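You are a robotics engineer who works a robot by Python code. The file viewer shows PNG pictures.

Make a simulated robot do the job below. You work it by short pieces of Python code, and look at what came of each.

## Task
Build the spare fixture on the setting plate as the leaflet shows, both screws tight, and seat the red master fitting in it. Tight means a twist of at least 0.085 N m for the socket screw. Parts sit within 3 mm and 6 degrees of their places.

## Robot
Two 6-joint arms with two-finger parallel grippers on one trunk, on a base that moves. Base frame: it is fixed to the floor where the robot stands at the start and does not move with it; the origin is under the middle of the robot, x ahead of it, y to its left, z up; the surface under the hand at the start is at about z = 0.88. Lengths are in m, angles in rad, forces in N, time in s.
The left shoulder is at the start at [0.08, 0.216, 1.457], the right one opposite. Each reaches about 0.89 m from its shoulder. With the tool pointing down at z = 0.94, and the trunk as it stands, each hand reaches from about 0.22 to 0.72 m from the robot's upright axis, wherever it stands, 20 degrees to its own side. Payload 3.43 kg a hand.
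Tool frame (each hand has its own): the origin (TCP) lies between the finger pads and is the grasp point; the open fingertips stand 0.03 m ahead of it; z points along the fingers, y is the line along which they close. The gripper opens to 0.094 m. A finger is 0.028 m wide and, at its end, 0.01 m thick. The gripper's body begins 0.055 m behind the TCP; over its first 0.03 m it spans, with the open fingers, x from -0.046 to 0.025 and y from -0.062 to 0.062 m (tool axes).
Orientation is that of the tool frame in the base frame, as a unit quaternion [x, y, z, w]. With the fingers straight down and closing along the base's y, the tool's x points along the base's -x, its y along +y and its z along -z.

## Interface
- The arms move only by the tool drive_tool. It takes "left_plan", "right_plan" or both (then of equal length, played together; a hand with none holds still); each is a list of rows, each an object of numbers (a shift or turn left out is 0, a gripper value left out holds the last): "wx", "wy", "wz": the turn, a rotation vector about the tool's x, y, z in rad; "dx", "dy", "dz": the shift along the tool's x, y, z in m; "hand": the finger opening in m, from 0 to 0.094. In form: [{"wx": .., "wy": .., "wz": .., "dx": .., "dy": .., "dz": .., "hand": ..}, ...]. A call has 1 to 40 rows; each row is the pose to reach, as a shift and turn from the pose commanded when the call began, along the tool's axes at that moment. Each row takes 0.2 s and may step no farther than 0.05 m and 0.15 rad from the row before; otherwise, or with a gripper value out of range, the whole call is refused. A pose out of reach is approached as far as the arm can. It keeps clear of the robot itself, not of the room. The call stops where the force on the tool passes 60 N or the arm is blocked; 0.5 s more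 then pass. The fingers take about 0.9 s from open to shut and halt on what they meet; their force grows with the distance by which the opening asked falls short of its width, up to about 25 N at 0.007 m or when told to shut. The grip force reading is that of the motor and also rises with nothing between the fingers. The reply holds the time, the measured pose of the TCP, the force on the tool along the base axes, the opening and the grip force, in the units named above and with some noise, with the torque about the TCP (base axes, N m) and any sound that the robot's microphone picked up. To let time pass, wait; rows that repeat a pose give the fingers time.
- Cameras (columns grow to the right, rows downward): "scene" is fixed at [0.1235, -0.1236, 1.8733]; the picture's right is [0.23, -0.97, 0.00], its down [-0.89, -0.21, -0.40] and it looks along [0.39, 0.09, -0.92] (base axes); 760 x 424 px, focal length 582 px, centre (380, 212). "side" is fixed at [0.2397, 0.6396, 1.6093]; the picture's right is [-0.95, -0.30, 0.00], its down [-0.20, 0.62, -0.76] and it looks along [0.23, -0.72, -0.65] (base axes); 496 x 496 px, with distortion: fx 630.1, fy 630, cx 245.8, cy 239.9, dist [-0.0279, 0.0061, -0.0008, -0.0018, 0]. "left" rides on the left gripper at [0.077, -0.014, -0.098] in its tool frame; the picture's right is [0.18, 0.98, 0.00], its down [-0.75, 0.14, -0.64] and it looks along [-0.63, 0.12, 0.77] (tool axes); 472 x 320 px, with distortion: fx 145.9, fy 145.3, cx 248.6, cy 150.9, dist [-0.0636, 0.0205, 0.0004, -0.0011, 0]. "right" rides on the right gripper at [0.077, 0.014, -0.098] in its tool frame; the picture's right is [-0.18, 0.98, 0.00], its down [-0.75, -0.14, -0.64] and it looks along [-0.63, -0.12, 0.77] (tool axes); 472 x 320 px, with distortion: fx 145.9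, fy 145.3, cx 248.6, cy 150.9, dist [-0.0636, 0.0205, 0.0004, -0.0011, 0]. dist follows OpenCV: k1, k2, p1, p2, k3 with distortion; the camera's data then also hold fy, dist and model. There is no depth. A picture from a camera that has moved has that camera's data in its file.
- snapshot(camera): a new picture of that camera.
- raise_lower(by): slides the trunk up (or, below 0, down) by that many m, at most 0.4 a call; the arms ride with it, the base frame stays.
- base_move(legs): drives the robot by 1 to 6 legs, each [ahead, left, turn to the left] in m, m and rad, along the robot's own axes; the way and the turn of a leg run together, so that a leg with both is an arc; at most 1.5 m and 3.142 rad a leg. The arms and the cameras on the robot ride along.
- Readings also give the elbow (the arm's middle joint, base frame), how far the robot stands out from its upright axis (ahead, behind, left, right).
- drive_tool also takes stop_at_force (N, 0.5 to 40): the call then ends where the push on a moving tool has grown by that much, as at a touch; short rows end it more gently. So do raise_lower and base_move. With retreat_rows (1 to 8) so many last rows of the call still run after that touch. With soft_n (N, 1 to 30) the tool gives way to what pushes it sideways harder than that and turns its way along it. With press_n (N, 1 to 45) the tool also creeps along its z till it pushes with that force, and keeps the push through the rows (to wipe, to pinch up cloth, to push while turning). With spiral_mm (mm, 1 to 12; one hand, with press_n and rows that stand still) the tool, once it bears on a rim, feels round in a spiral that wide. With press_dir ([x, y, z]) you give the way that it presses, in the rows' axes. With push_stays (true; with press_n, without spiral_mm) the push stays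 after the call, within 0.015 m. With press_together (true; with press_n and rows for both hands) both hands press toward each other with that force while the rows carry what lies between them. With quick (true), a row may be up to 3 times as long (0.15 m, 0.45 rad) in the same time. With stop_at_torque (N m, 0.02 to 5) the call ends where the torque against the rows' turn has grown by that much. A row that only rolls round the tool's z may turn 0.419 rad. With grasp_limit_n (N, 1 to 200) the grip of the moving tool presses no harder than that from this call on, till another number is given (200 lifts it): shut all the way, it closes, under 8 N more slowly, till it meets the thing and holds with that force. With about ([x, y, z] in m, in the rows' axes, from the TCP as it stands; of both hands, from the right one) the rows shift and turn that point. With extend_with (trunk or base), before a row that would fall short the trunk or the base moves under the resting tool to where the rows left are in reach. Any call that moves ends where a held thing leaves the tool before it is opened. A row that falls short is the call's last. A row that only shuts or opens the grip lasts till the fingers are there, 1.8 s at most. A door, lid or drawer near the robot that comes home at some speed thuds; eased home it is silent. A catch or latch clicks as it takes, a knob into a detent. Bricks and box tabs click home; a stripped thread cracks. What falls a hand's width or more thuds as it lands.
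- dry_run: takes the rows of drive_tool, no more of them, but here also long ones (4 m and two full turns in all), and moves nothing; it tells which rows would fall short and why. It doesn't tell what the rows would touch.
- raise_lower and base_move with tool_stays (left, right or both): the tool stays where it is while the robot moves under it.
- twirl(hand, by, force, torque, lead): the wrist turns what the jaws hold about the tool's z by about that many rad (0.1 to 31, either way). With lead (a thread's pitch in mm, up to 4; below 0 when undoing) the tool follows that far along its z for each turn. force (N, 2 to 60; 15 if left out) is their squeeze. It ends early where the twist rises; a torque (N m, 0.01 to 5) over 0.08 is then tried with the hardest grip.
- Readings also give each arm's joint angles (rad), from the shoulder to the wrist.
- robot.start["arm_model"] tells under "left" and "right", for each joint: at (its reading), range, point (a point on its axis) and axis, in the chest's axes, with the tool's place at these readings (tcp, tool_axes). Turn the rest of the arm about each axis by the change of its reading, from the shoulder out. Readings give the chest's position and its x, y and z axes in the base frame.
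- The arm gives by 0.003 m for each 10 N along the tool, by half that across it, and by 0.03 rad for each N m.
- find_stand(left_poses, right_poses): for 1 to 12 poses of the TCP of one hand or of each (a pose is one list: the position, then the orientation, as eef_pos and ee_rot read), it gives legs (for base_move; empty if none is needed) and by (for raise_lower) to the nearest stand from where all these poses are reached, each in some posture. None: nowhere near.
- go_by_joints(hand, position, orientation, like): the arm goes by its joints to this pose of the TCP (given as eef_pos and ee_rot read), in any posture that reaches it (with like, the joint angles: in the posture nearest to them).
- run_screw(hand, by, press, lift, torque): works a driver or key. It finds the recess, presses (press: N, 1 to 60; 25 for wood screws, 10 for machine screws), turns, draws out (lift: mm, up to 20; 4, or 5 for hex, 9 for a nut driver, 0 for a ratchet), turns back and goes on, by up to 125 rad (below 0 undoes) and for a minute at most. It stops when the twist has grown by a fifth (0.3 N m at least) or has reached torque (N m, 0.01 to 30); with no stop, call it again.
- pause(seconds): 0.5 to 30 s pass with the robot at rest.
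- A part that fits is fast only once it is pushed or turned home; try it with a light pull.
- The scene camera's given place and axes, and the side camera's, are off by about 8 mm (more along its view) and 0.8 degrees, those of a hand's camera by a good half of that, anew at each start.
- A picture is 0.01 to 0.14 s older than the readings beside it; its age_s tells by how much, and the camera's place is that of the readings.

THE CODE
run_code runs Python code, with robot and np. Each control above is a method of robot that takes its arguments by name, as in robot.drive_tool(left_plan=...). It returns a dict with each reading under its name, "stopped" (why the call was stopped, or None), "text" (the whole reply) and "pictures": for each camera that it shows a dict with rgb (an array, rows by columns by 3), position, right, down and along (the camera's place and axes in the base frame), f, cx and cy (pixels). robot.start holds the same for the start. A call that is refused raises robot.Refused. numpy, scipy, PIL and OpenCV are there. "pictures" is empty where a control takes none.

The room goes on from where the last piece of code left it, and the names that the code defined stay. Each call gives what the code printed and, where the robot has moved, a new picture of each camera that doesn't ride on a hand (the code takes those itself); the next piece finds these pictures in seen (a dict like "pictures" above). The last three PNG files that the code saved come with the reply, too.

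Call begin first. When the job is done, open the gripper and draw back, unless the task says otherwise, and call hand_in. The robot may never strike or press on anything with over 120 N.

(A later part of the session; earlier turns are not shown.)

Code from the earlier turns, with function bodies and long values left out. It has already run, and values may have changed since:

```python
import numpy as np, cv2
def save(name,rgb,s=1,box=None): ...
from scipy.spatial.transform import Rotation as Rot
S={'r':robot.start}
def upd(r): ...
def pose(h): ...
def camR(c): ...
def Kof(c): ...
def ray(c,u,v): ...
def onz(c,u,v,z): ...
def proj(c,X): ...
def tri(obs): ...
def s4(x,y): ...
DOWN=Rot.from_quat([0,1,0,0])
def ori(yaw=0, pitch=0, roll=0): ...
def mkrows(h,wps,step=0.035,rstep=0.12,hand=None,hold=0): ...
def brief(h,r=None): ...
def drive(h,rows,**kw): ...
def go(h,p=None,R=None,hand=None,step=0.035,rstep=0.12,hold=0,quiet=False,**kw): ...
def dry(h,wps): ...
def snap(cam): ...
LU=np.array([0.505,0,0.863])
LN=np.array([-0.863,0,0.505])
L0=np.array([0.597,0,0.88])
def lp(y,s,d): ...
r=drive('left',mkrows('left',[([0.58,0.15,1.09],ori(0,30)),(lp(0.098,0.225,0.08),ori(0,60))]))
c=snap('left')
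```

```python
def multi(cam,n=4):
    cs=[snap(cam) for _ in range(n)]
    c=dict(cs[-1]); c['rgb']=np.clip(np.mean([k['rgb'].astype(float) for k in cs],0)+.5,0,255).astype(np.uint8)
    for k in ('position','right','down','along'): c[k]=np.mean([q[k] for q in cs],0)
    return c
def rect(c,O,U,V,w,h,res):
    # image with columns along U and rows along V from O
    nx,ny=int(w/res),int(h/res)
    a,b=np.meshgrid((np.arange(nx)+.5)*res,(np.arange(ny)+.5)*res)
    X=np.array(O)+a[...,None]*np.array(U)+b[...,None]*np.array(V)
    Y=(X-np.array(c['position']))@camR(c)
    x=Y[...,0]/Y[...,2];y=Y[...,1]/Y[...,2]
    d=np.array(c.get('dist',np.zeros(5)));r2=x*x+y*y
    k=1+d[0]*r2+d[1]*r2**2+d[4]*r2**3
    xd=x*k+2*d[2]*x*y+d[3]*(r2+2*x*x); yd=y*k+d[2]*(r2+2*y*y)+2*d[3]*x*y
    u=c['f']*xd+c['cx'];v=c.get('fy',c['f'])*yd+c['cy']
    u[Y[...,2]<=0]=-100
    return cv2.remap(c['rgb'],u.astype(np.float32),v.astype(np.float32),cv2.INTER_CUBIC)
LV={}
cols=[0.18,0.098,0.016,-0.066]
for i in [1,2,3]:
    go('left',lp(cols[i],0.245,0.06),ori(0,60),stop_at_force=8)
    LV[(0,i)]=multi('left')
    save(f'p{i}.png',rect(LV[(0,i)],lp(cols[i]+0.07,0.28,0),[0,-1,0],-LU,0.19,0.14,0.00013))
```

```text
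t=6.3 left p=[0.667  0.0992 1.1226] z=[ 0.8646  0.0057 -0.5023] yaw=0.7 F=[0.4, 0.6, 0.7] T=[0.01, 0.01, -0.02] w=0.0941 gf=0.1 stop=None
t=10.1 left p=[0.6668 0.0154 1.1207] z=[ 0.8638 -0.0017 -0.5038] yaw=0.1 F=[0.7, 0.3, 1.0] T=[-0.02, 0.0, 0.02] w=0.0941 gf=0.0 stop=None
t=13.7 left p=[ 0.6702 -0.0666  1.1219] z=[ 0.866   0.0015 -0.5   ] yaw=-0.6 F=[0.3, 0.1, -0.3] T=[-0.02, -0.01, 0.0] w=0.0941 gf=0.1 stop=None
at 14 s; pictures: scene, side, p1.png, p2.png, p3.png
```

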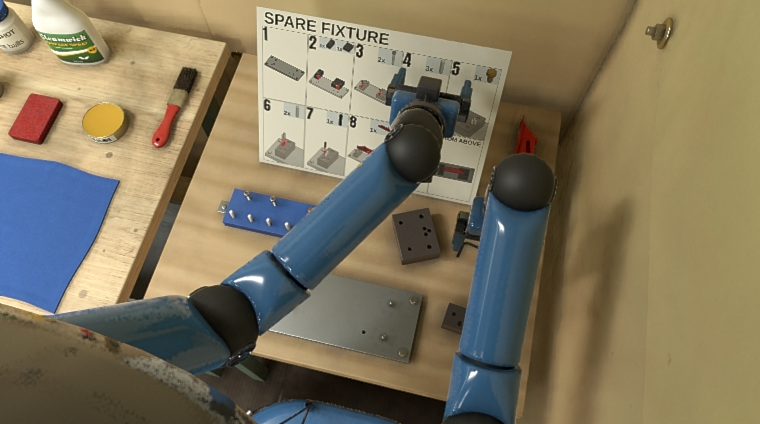

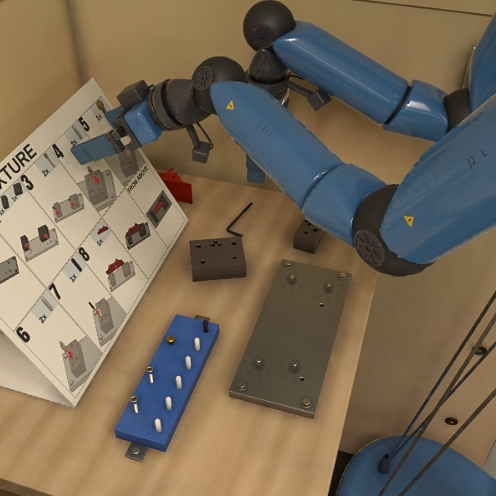

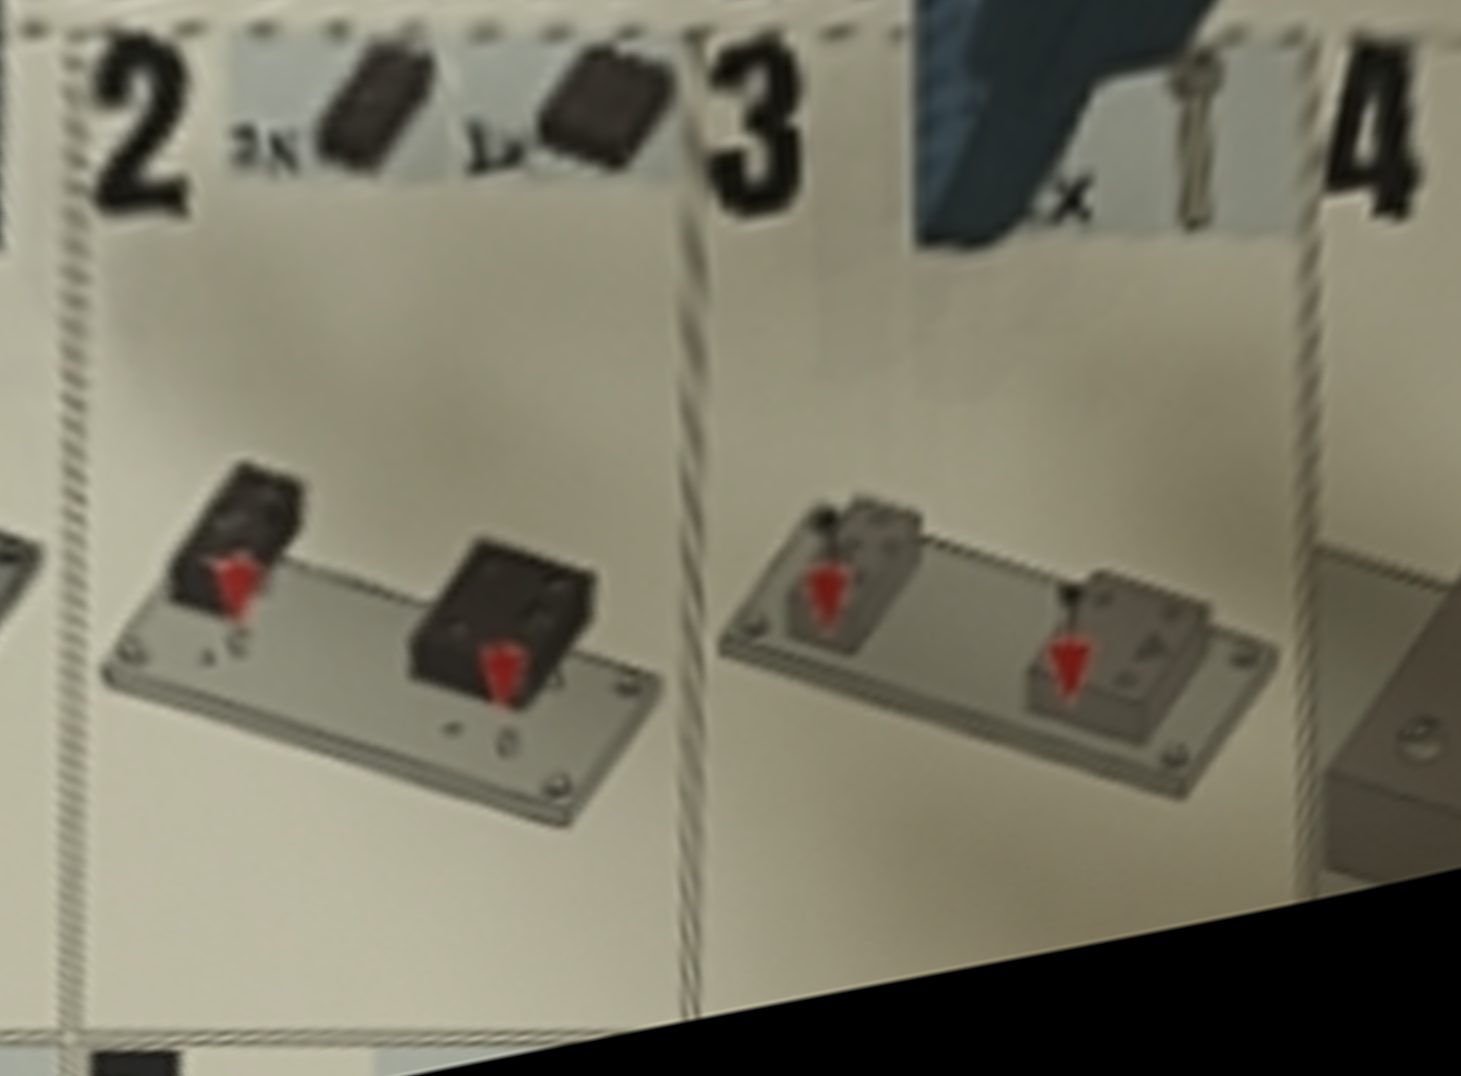

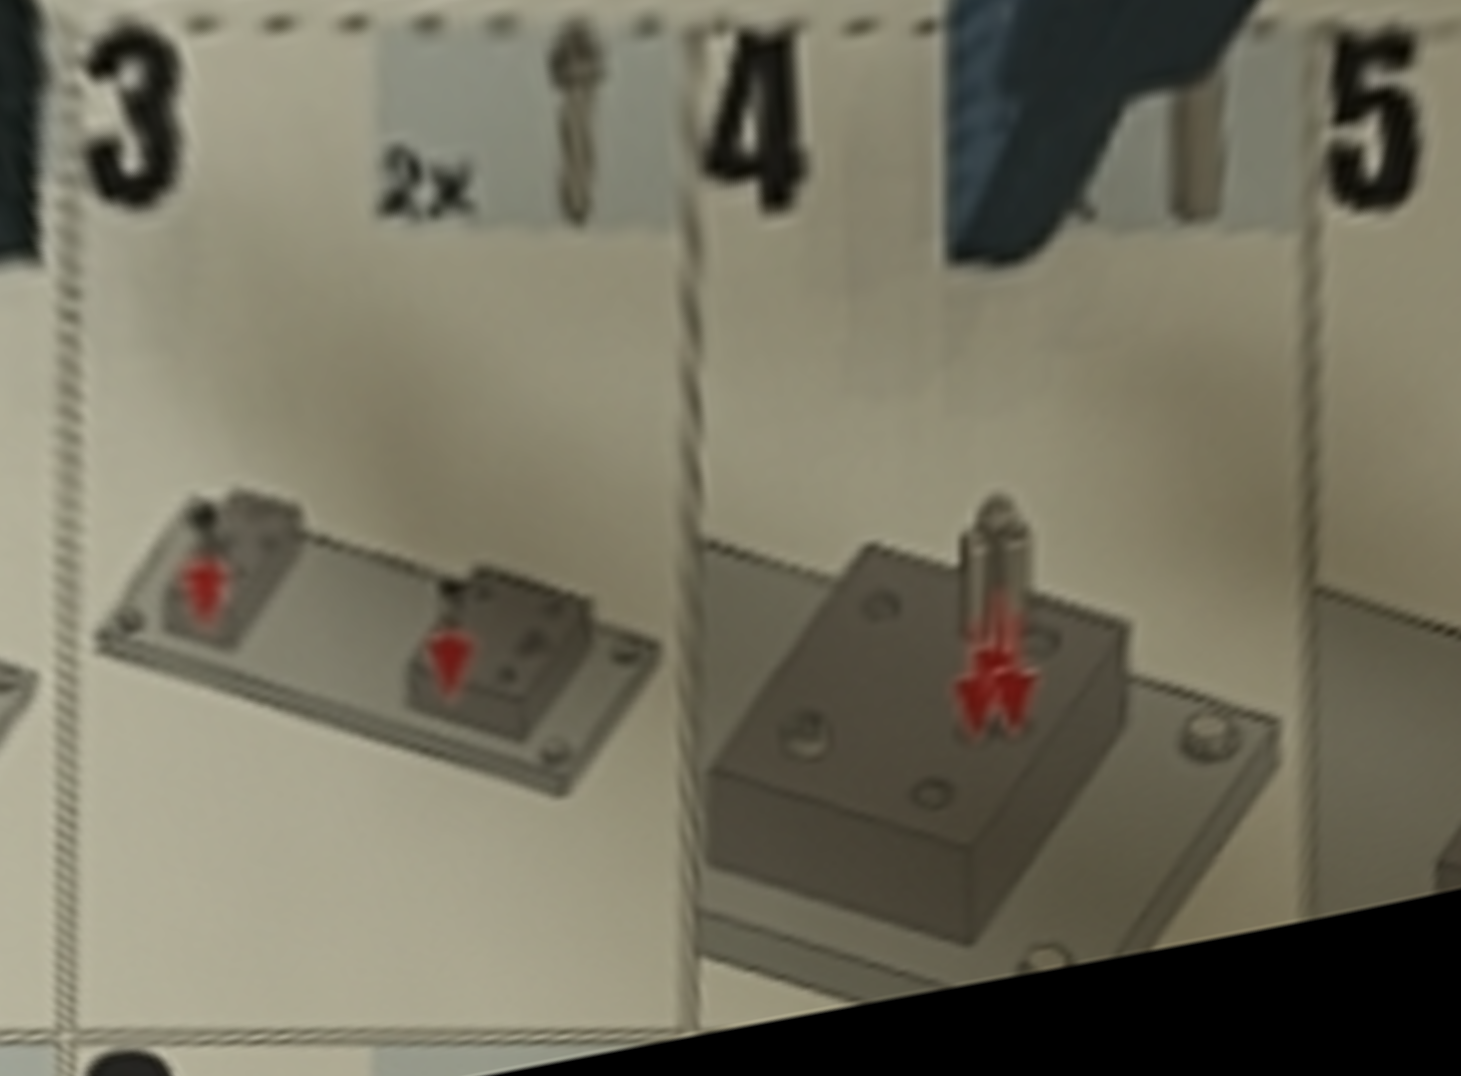

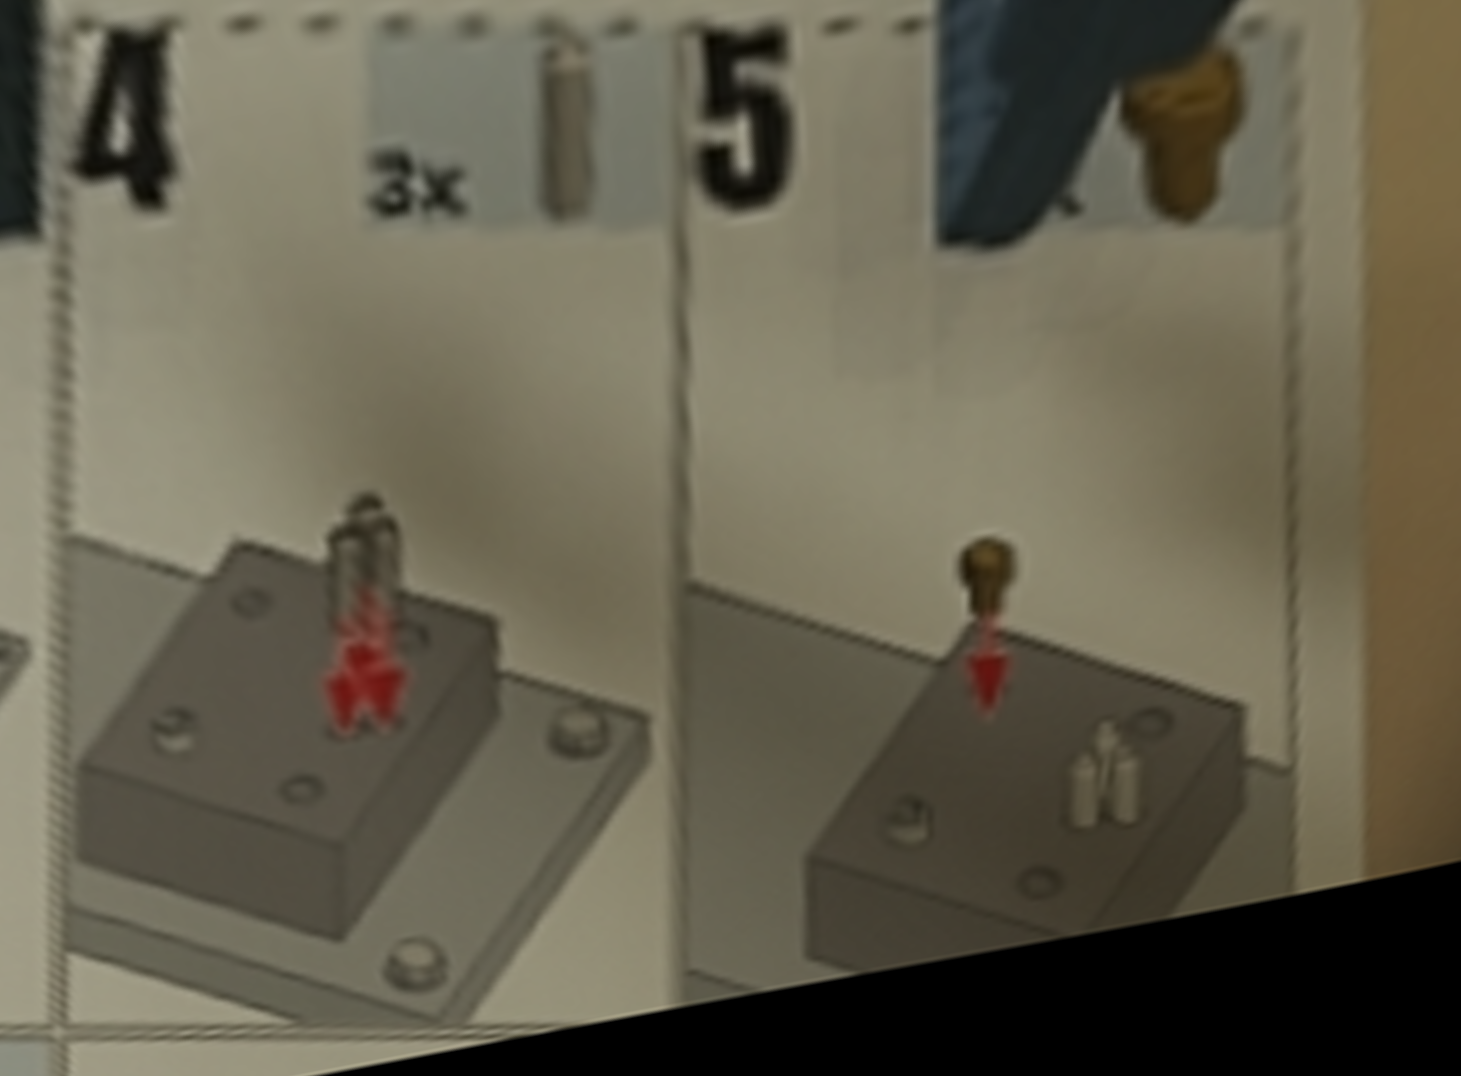

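```python
go('left',lp(0.016,0.245,0.07),ori(0,60))
go('left',lp(0.016,0.115,0.06),ori(0,60),stop_at_force=8)
LV[(1,2)]=multi('left')
for i in [1,0]:
    go('left',lp(cols[i],0.115,0.06),ori(0,60),stop_at_force=8)
    LV[(1,i)]=multi('left')
for i in [0,1,2]:
    save(f'p{i}.png',rect(LV[(1,i)],lp(cols[i]+0.07,0.15,0),[0,-1,0],-LU,0.19,0.14,0.00013))
```

```text
t=14.9 left p=[0.6594 0.0165 1.124 ] z=[ 0.8652 -0.0007 -0.5015] yaw=0.3 F=[0.7, 0.1, -0.5] T=[0.0, 0.03, 0.01] w=0.0941 gf=0.0 stop=None
t=20.5 left p=[0.6041 0.0169 1.0121] z=[ 0.8652 -0.0035 -0.5015] yaw=0.2 F=[-0.3, 0.7, 0.3] T=[0.03, -0.05, 0.01] w=0.0941 gf=0.0 stop=None
t=24.1 left p=[0.6032 0.0985 1.0085] z=[ 0.8683 -0.003  -0.4961] yaw=-0.6 F=[-0.4, -0.1, -0.5] T=[-0.01, 0.03, 0.0] w=0.0941 gf=0.1 stop=None
t=27.8 left p=[0.6036 0.1795 1.0109] z=[ 0.8682  0.0062 -0.4961] yaw=-0.1 F=[-0.3, 0.4, 0.4] T=[-0.02, -0.02, 0.0] w=0.0941 gf=0.0 stop=None
at 28 s; pictures: scene, side, p0.png, p1.png, p2.png
```

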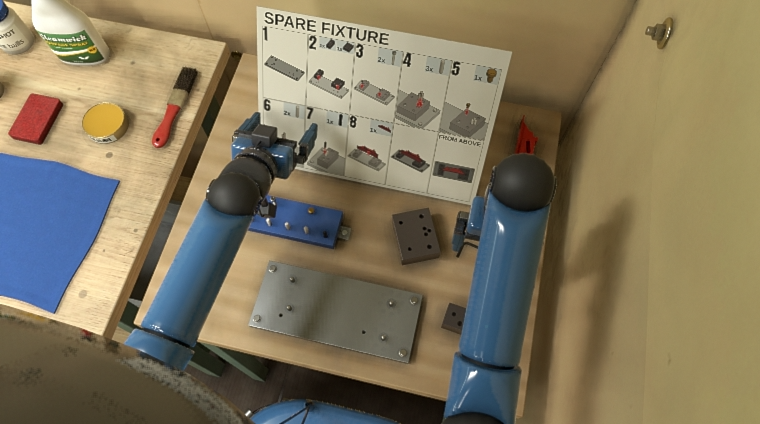

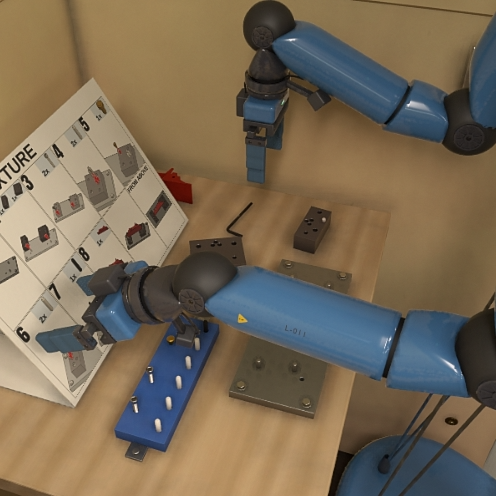

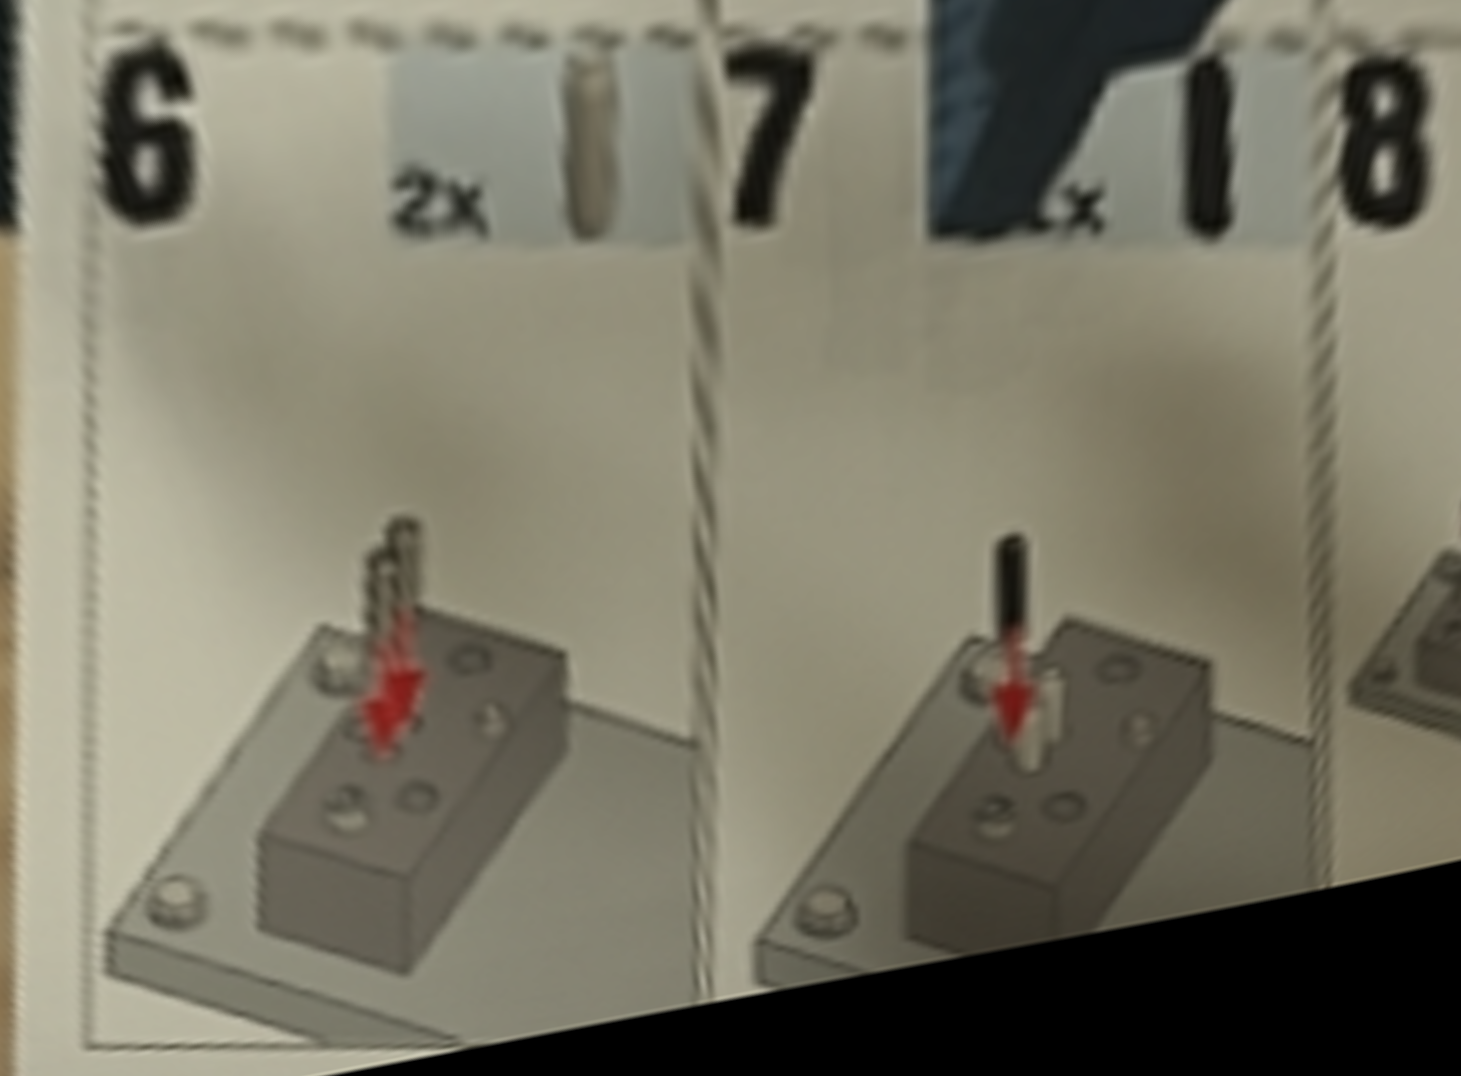

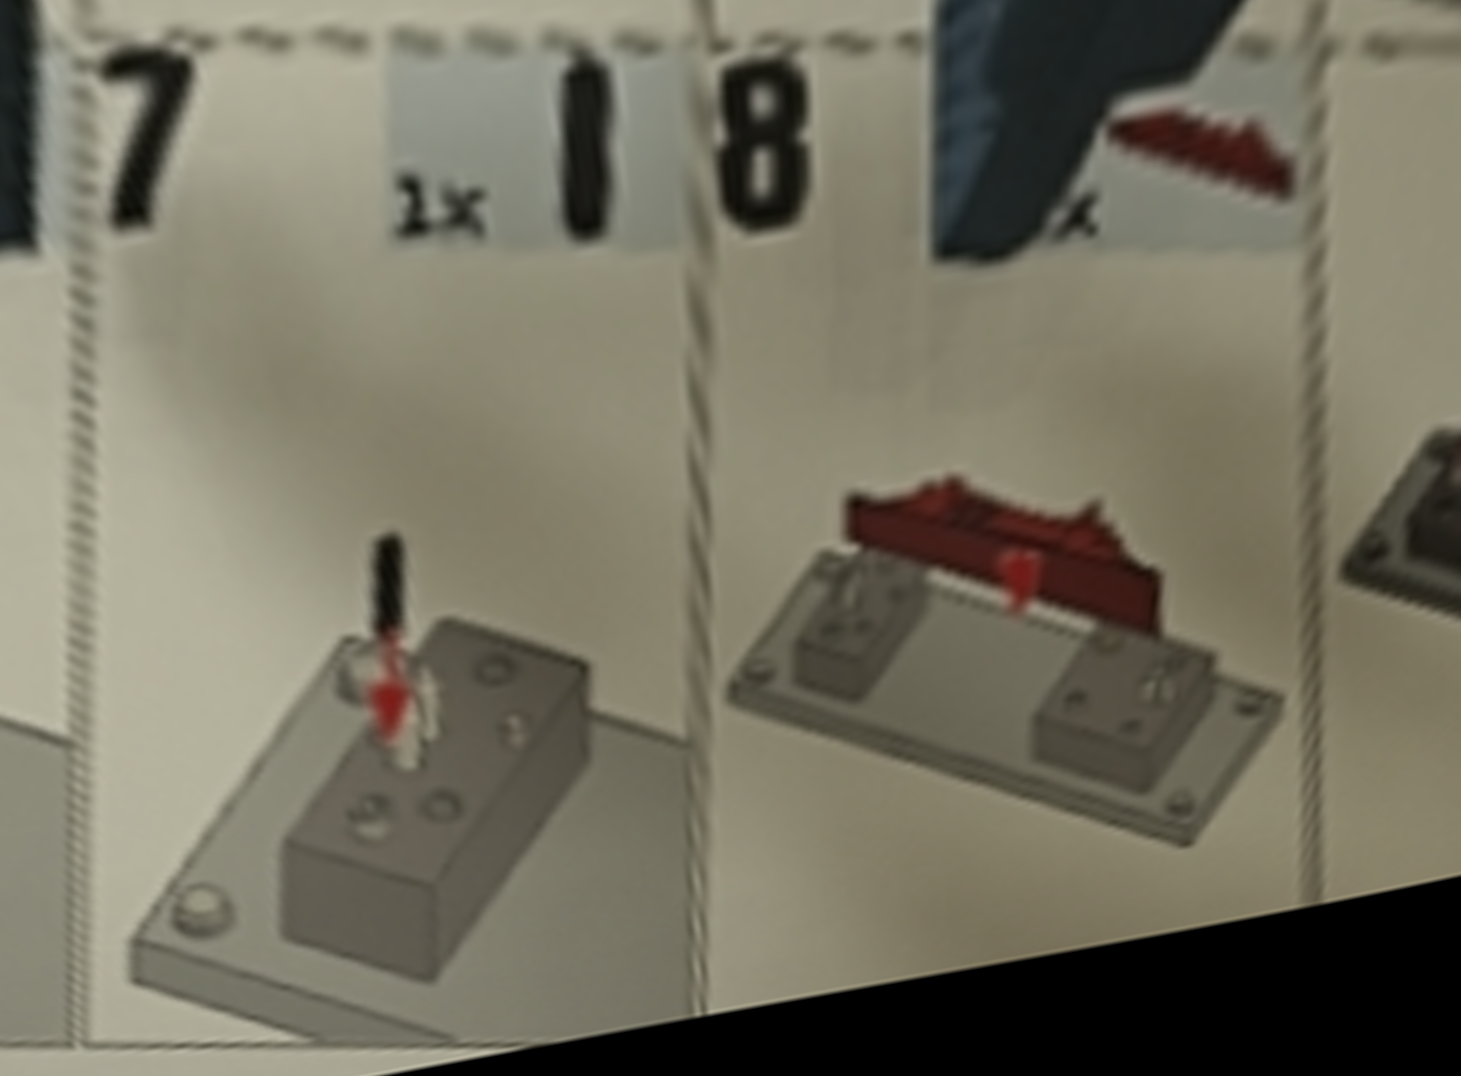

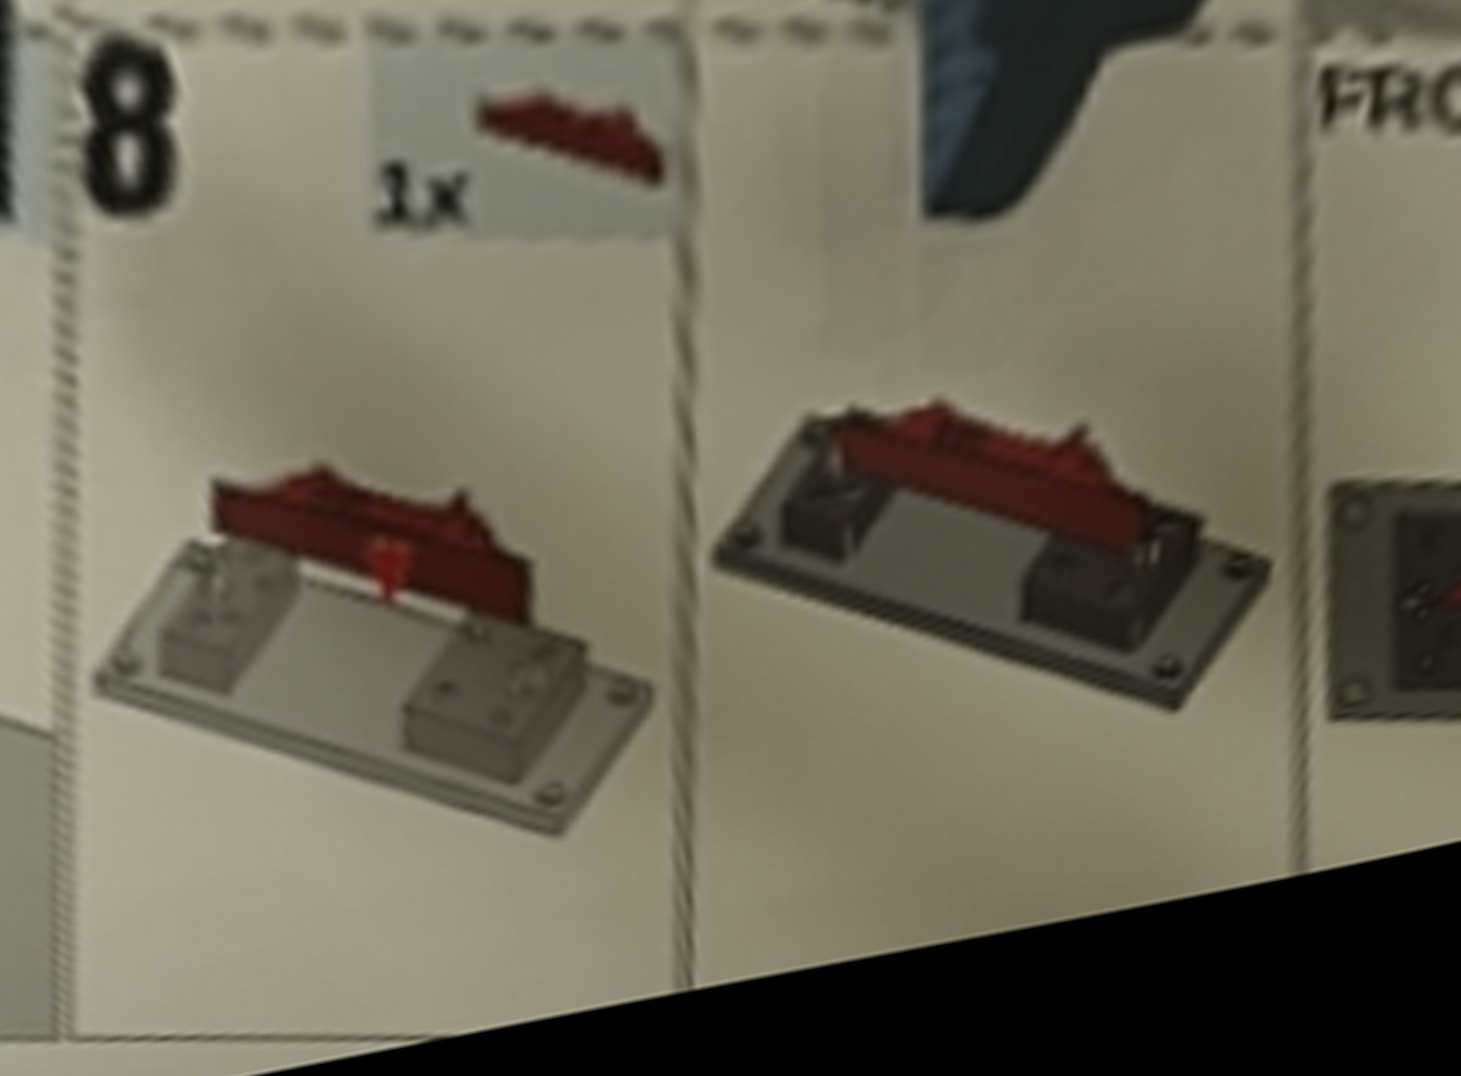

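```python
r=drive('left',mkrows('left',[([0.55,0.2,1.04],ori(0,40)),([0.47,0.23,1.03],ori(0,0))])); brief('left')
for i in range(4):
    r=upd(robot.pause(seconds=0.5)); print(r['left_eef_pos'],r['left_ee_rot'],r['left_contact_force'],r['left_wrist_torque'],r['left_joint angles'])
print(dry('right',[([0.53,-0.16,1.05],ori(0,30)),(lp(-0.135,0.115,0.06),ori(0,60))]))
r=drive('right',mkrows('right',[([0.53,-0.16,1.05],ori(0,30)),(lp(-0.135,0.125,0.09),ori(0,60))])); brief('right')
go('right',lp(-0.135,0.125,0.06),ori(0,60),stop_at_force=8)
LV[(1,4)]=multi('right',6)
save(f'p0.png',rect(LV[(1,4)],lp(-0.02,0.11,0),[0,-1,0],-LU,0.18,0.09,0.00012))
```

```text
t=30.0 left p=[0.4701 0.2301 1.0303] z=[-0.002 -0.004 -1.   ] yaw=-0.2 F=[-0.2, 0.3, -0.2] T=[-0.02, -0.01, 0.0] w=0.0941 gf=0.0 stop=None
[0.4701, 0.2299, 1.0304] [0.002, 1.0, -0.002, 0.0] [0.5, 0.1, -0.4] [-0.01, -0.01, -0.03] [0.038, 0.127, 0.0, 1.829, 0.003, -1.958, -0.042]
[0.47, 0.2298, 1.0304] [0.002, 1.0, -0.002, 0.0] [0.1, 0.1, -0.6] [-0.01, 0.01, -0.01] [0.038, 0.127, 0.0, 1.829, 0.003, -1.958, -0.04]
[0.4701, 0.2298, 1.0304] [0.002, 1.0, -0.002, 0.0] [0.3, 0.1, 0.3] [-0.01, -0.03, -0.02] [0.038, 0.127, 0.0, 1.831, 0.003, -1.958, -0.04]
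[0.4701, 0.2298, 1.0304] [0.002, 1.0, -0.002, 0.0] [-0.3, -0.4, 0.0] [0.0, 0.01, -0.02] [0.038, 0.127, 0.0, 1.831, 0.003, -1.958, -0.04]
every row is in reach
t=34.6 right p=[ 0.5824 -0.1333  1.0346] z=[ 0.8696  0.003  -0.4937] yaw=0.6 F=[-0.5, 0.9, -1.3] T=[-0.04, -0.01, 0.02] w=0.0938 gf=0.0 stop=None
t=36.2 right p=[ 0.6069 -0.1359  1.0192] z=[ 0.866   0.0035 -0.5   ] yaw=-0.2 F=[-0.6, 0.0, -0.5] T=[-0.02, -0.03, 0.02] w=0.0938 gf=0.0 stop=None
at 36 s; pictures: scene, side, p0.png
```

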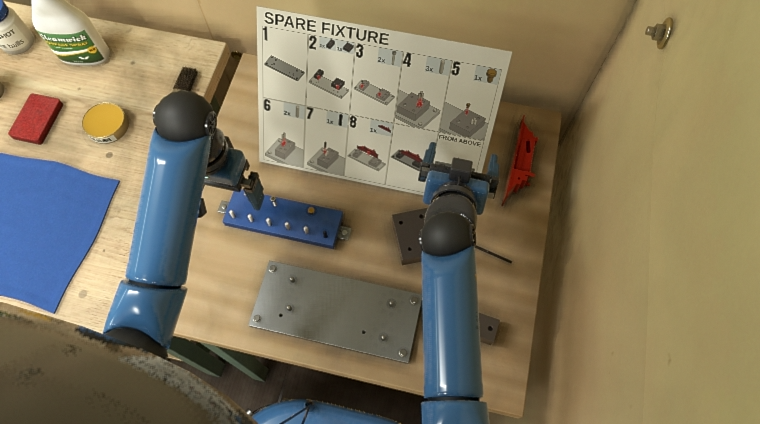

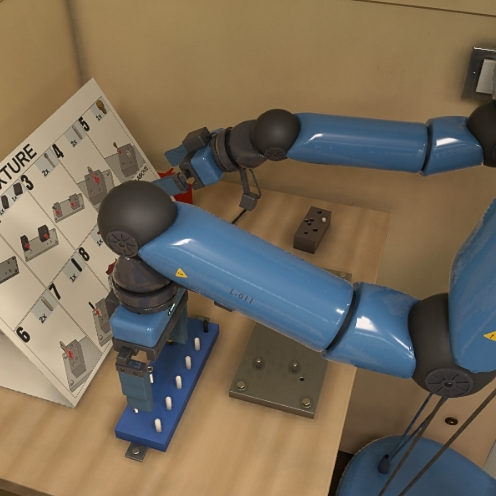

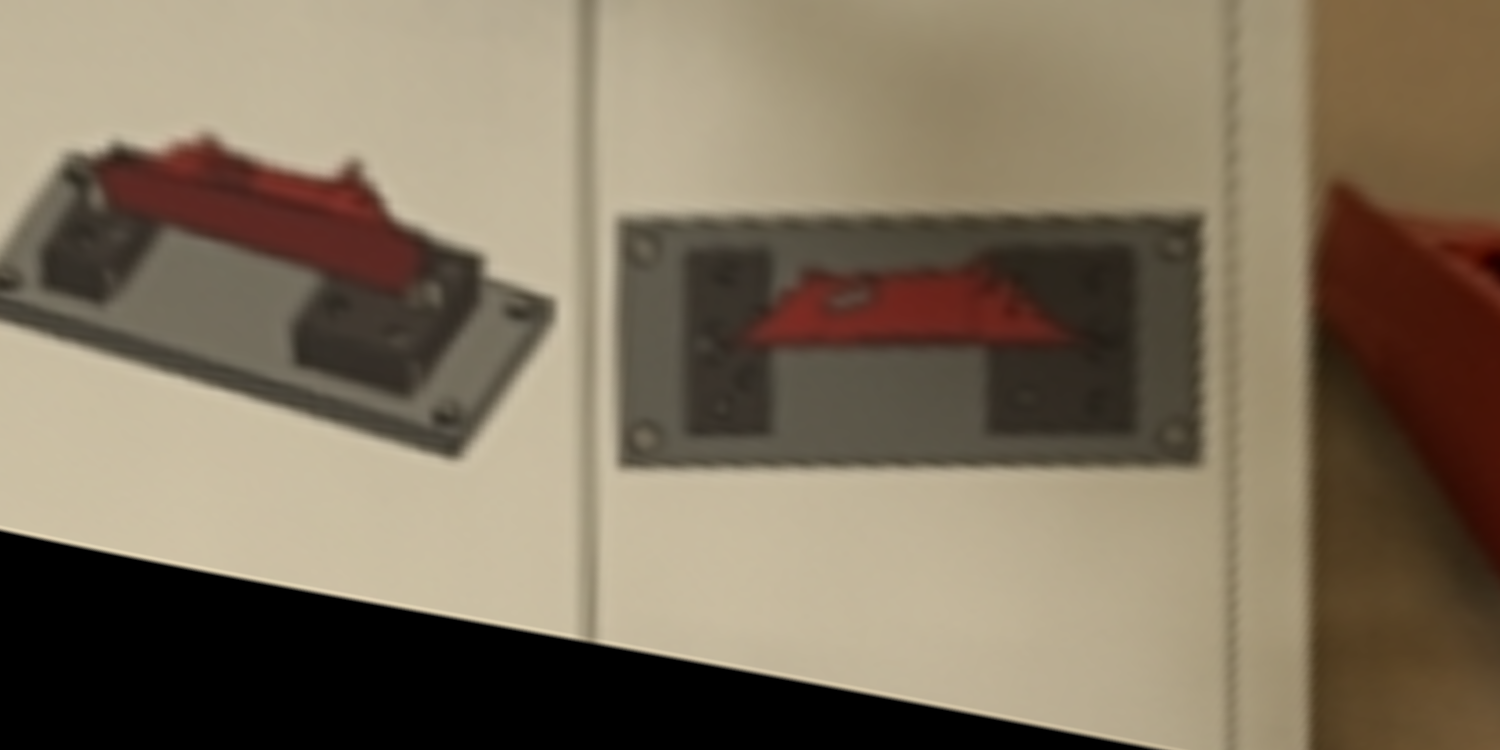

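```python
import pickle
CMD={}
def setcmd(h): CMD[h]=pose(h)
setcmd('left');setcmd('right')
def mkrows(h,wps,step=0.035,rstep=0.12,hand=None,hold=0):
    p0,R0=CMD[h]; rows=[]; pa,Ra=p0,R0
    for p,R in wps:
        p=pa if p is None else np.array(p,float); R=Ra if R is None else R
        rv=(Ra.inv()*R).as_rotvec()
        n=max(1,int(np.ceil(max(np.linalg.norm(p-pa)/step,np.linalg.norm(rv)/rstep))))
        for i in range(1,n+1):
            pi=pa+(p-pa)*i/n; Ri=Ra*Rot.from_rotvec(rv*i/n)
            d=R0.inv().apply(pi-p0); w=(R0.inv()*Ri).as_rotvec()
            row=dict(dx=d[0],dy=d[1],dz=d[2],wx=w[0],wy=w[1],wz=w[2])
            if hand is not None: row['hand']=hand
            rows.append({k:float(v) for k,v in row.items()})
        pa,Ra=p,R
    rows+= [dict(rows[-1]) for _ in range(hold)]
    return rows
def extra(r):
    known=('t:','left_','right_','trunk travel','robot x','stands out','chest ')
    return [l for l in r['text'].split('\n') if not l.startswith(known) and 'joints allow' not in l]
def drive(h,rows,**kw):
    r=upd(robot.drive_tool(**{h+'_plan':rows},**kw))
    ex=extra(r)
    if ex: print('  >>',ex)
    if r['stopped'] or any('reach' in e for e in ex) or any(k in kw for k in('press_n','soft_n','about','extend_with')): setcmd(h)
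    else:
        p0,R0=CMD[h]; w=rows[-1]
        CMD[h]=(p0+R0.apply([w.get('dx',0),w.get('dy',0),w.get('dz',0)]),R0*Rot.from_rotvec([w.get('wx',0),w.get('wy',0),w.get('wz',0)]))
    return r
def err(h):
    p,R=pose(h); return (p-CMD[h][0])*1000,np.degrees((R*CMD[h][1].inv()).as_rotvec())
def path(h,wps,quiet=False,step=0.035,rstep=0.12,hand=None,hold=0,**kw):
    rows=mkrows(h,wps,step,rstep,hand,hold)
    r=drive(h,rows,**kw)
    if not quiet or r['stopped']: brief(h); print('     err mm/deg',*[np.round(e,2) for e in err(h)])
    return r
def go(h,p=None,R=None,**kw): return path(h,[(p,R)],**kw)
VIEWS=[]
def view(h,n=3,tag=''):
    upd(robot.pause(seconds=0.5))
    c=multi(h,n); c['hand']=h; c['tcp']=pose(h); c['tag']=tag; VIEWS.append(c); return c
def show(c,name,s=3,flip=True,box=None):
    a=c['rgb']
    if box: a=a[box[1]:box[3],box[0]:box[2]]
    save(name,np.ascontiguousarray(a[::-1,::-1]) if flip else a,s)
go('right',[0.57,-0.18,1.04],ori(0,50))
go('right',[0.62,-0.262,1.0],ori(0,40))
c=view('right',tag='fit'); show(c,'a.png')
go('right',[0.55,-0.22,1.0],ori(0,0))
c=view('right',tag='key'); show(c,'b.png')
go('right',[0.42,-0.20,0.98],ori(0,0))
c=view('right',tag='nb'); show(c,'c.png')
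```

```text
t=37.1 right p=[ 0.5707 -0.1787  1.041 ] z=[ 0.7621 -0.0035 -0.6475] yaw=-0.2 F=[-0.5, 0.0, 0.4] T=[0.01, 0.03, 0.02] w=0.0938 gf=0.0 stop=None
     err mm/deg [0.7 1.3 1. ] [-0.01  0.35 -0.26]
t=38.3 right p=[ 0.6199 -0.2626  1.0018] z=[ 0.6411 -0.0032 -0.7674] yaw=-0.2 F=[0.0, 0.3, 0.2] T=[0.01, 0.01, 0.0] w=0.0938 gf=0.1 stop=None
     err mm/deg [-0.1 -0.6  1.8] [-0.03  0.12 -0.25]
t=40.4 right p=[ 0.5506 -0.2193  0.9989] z=[-0.004 -0.006 -1.   ] yaw=-0.3 F=[1.0, -0.3, 0.5] T=[-0.02, -0.03, 0.0] w=0.0938 gf=0.1 stop=None
     err mm/deg [ 0.6  0.7 -1.1] [-0.34  0.23 -0.34]
t=42.3 right p=[ 0.4197 -0.1998  0.9814] z=[-0.    -0.002 -1.   ] yaw=-0.2 F=[0.5, -0.2, 0.3] T=[0.02, 0.0, -0.02] w=0.0938 gf=0.0 stop=None
     err mm/deg [-0.3  0.2  1.4] [-0.11  0.   -0.23]
at 43 s; pictures: scene, side, a.png, b.png, c.png
```

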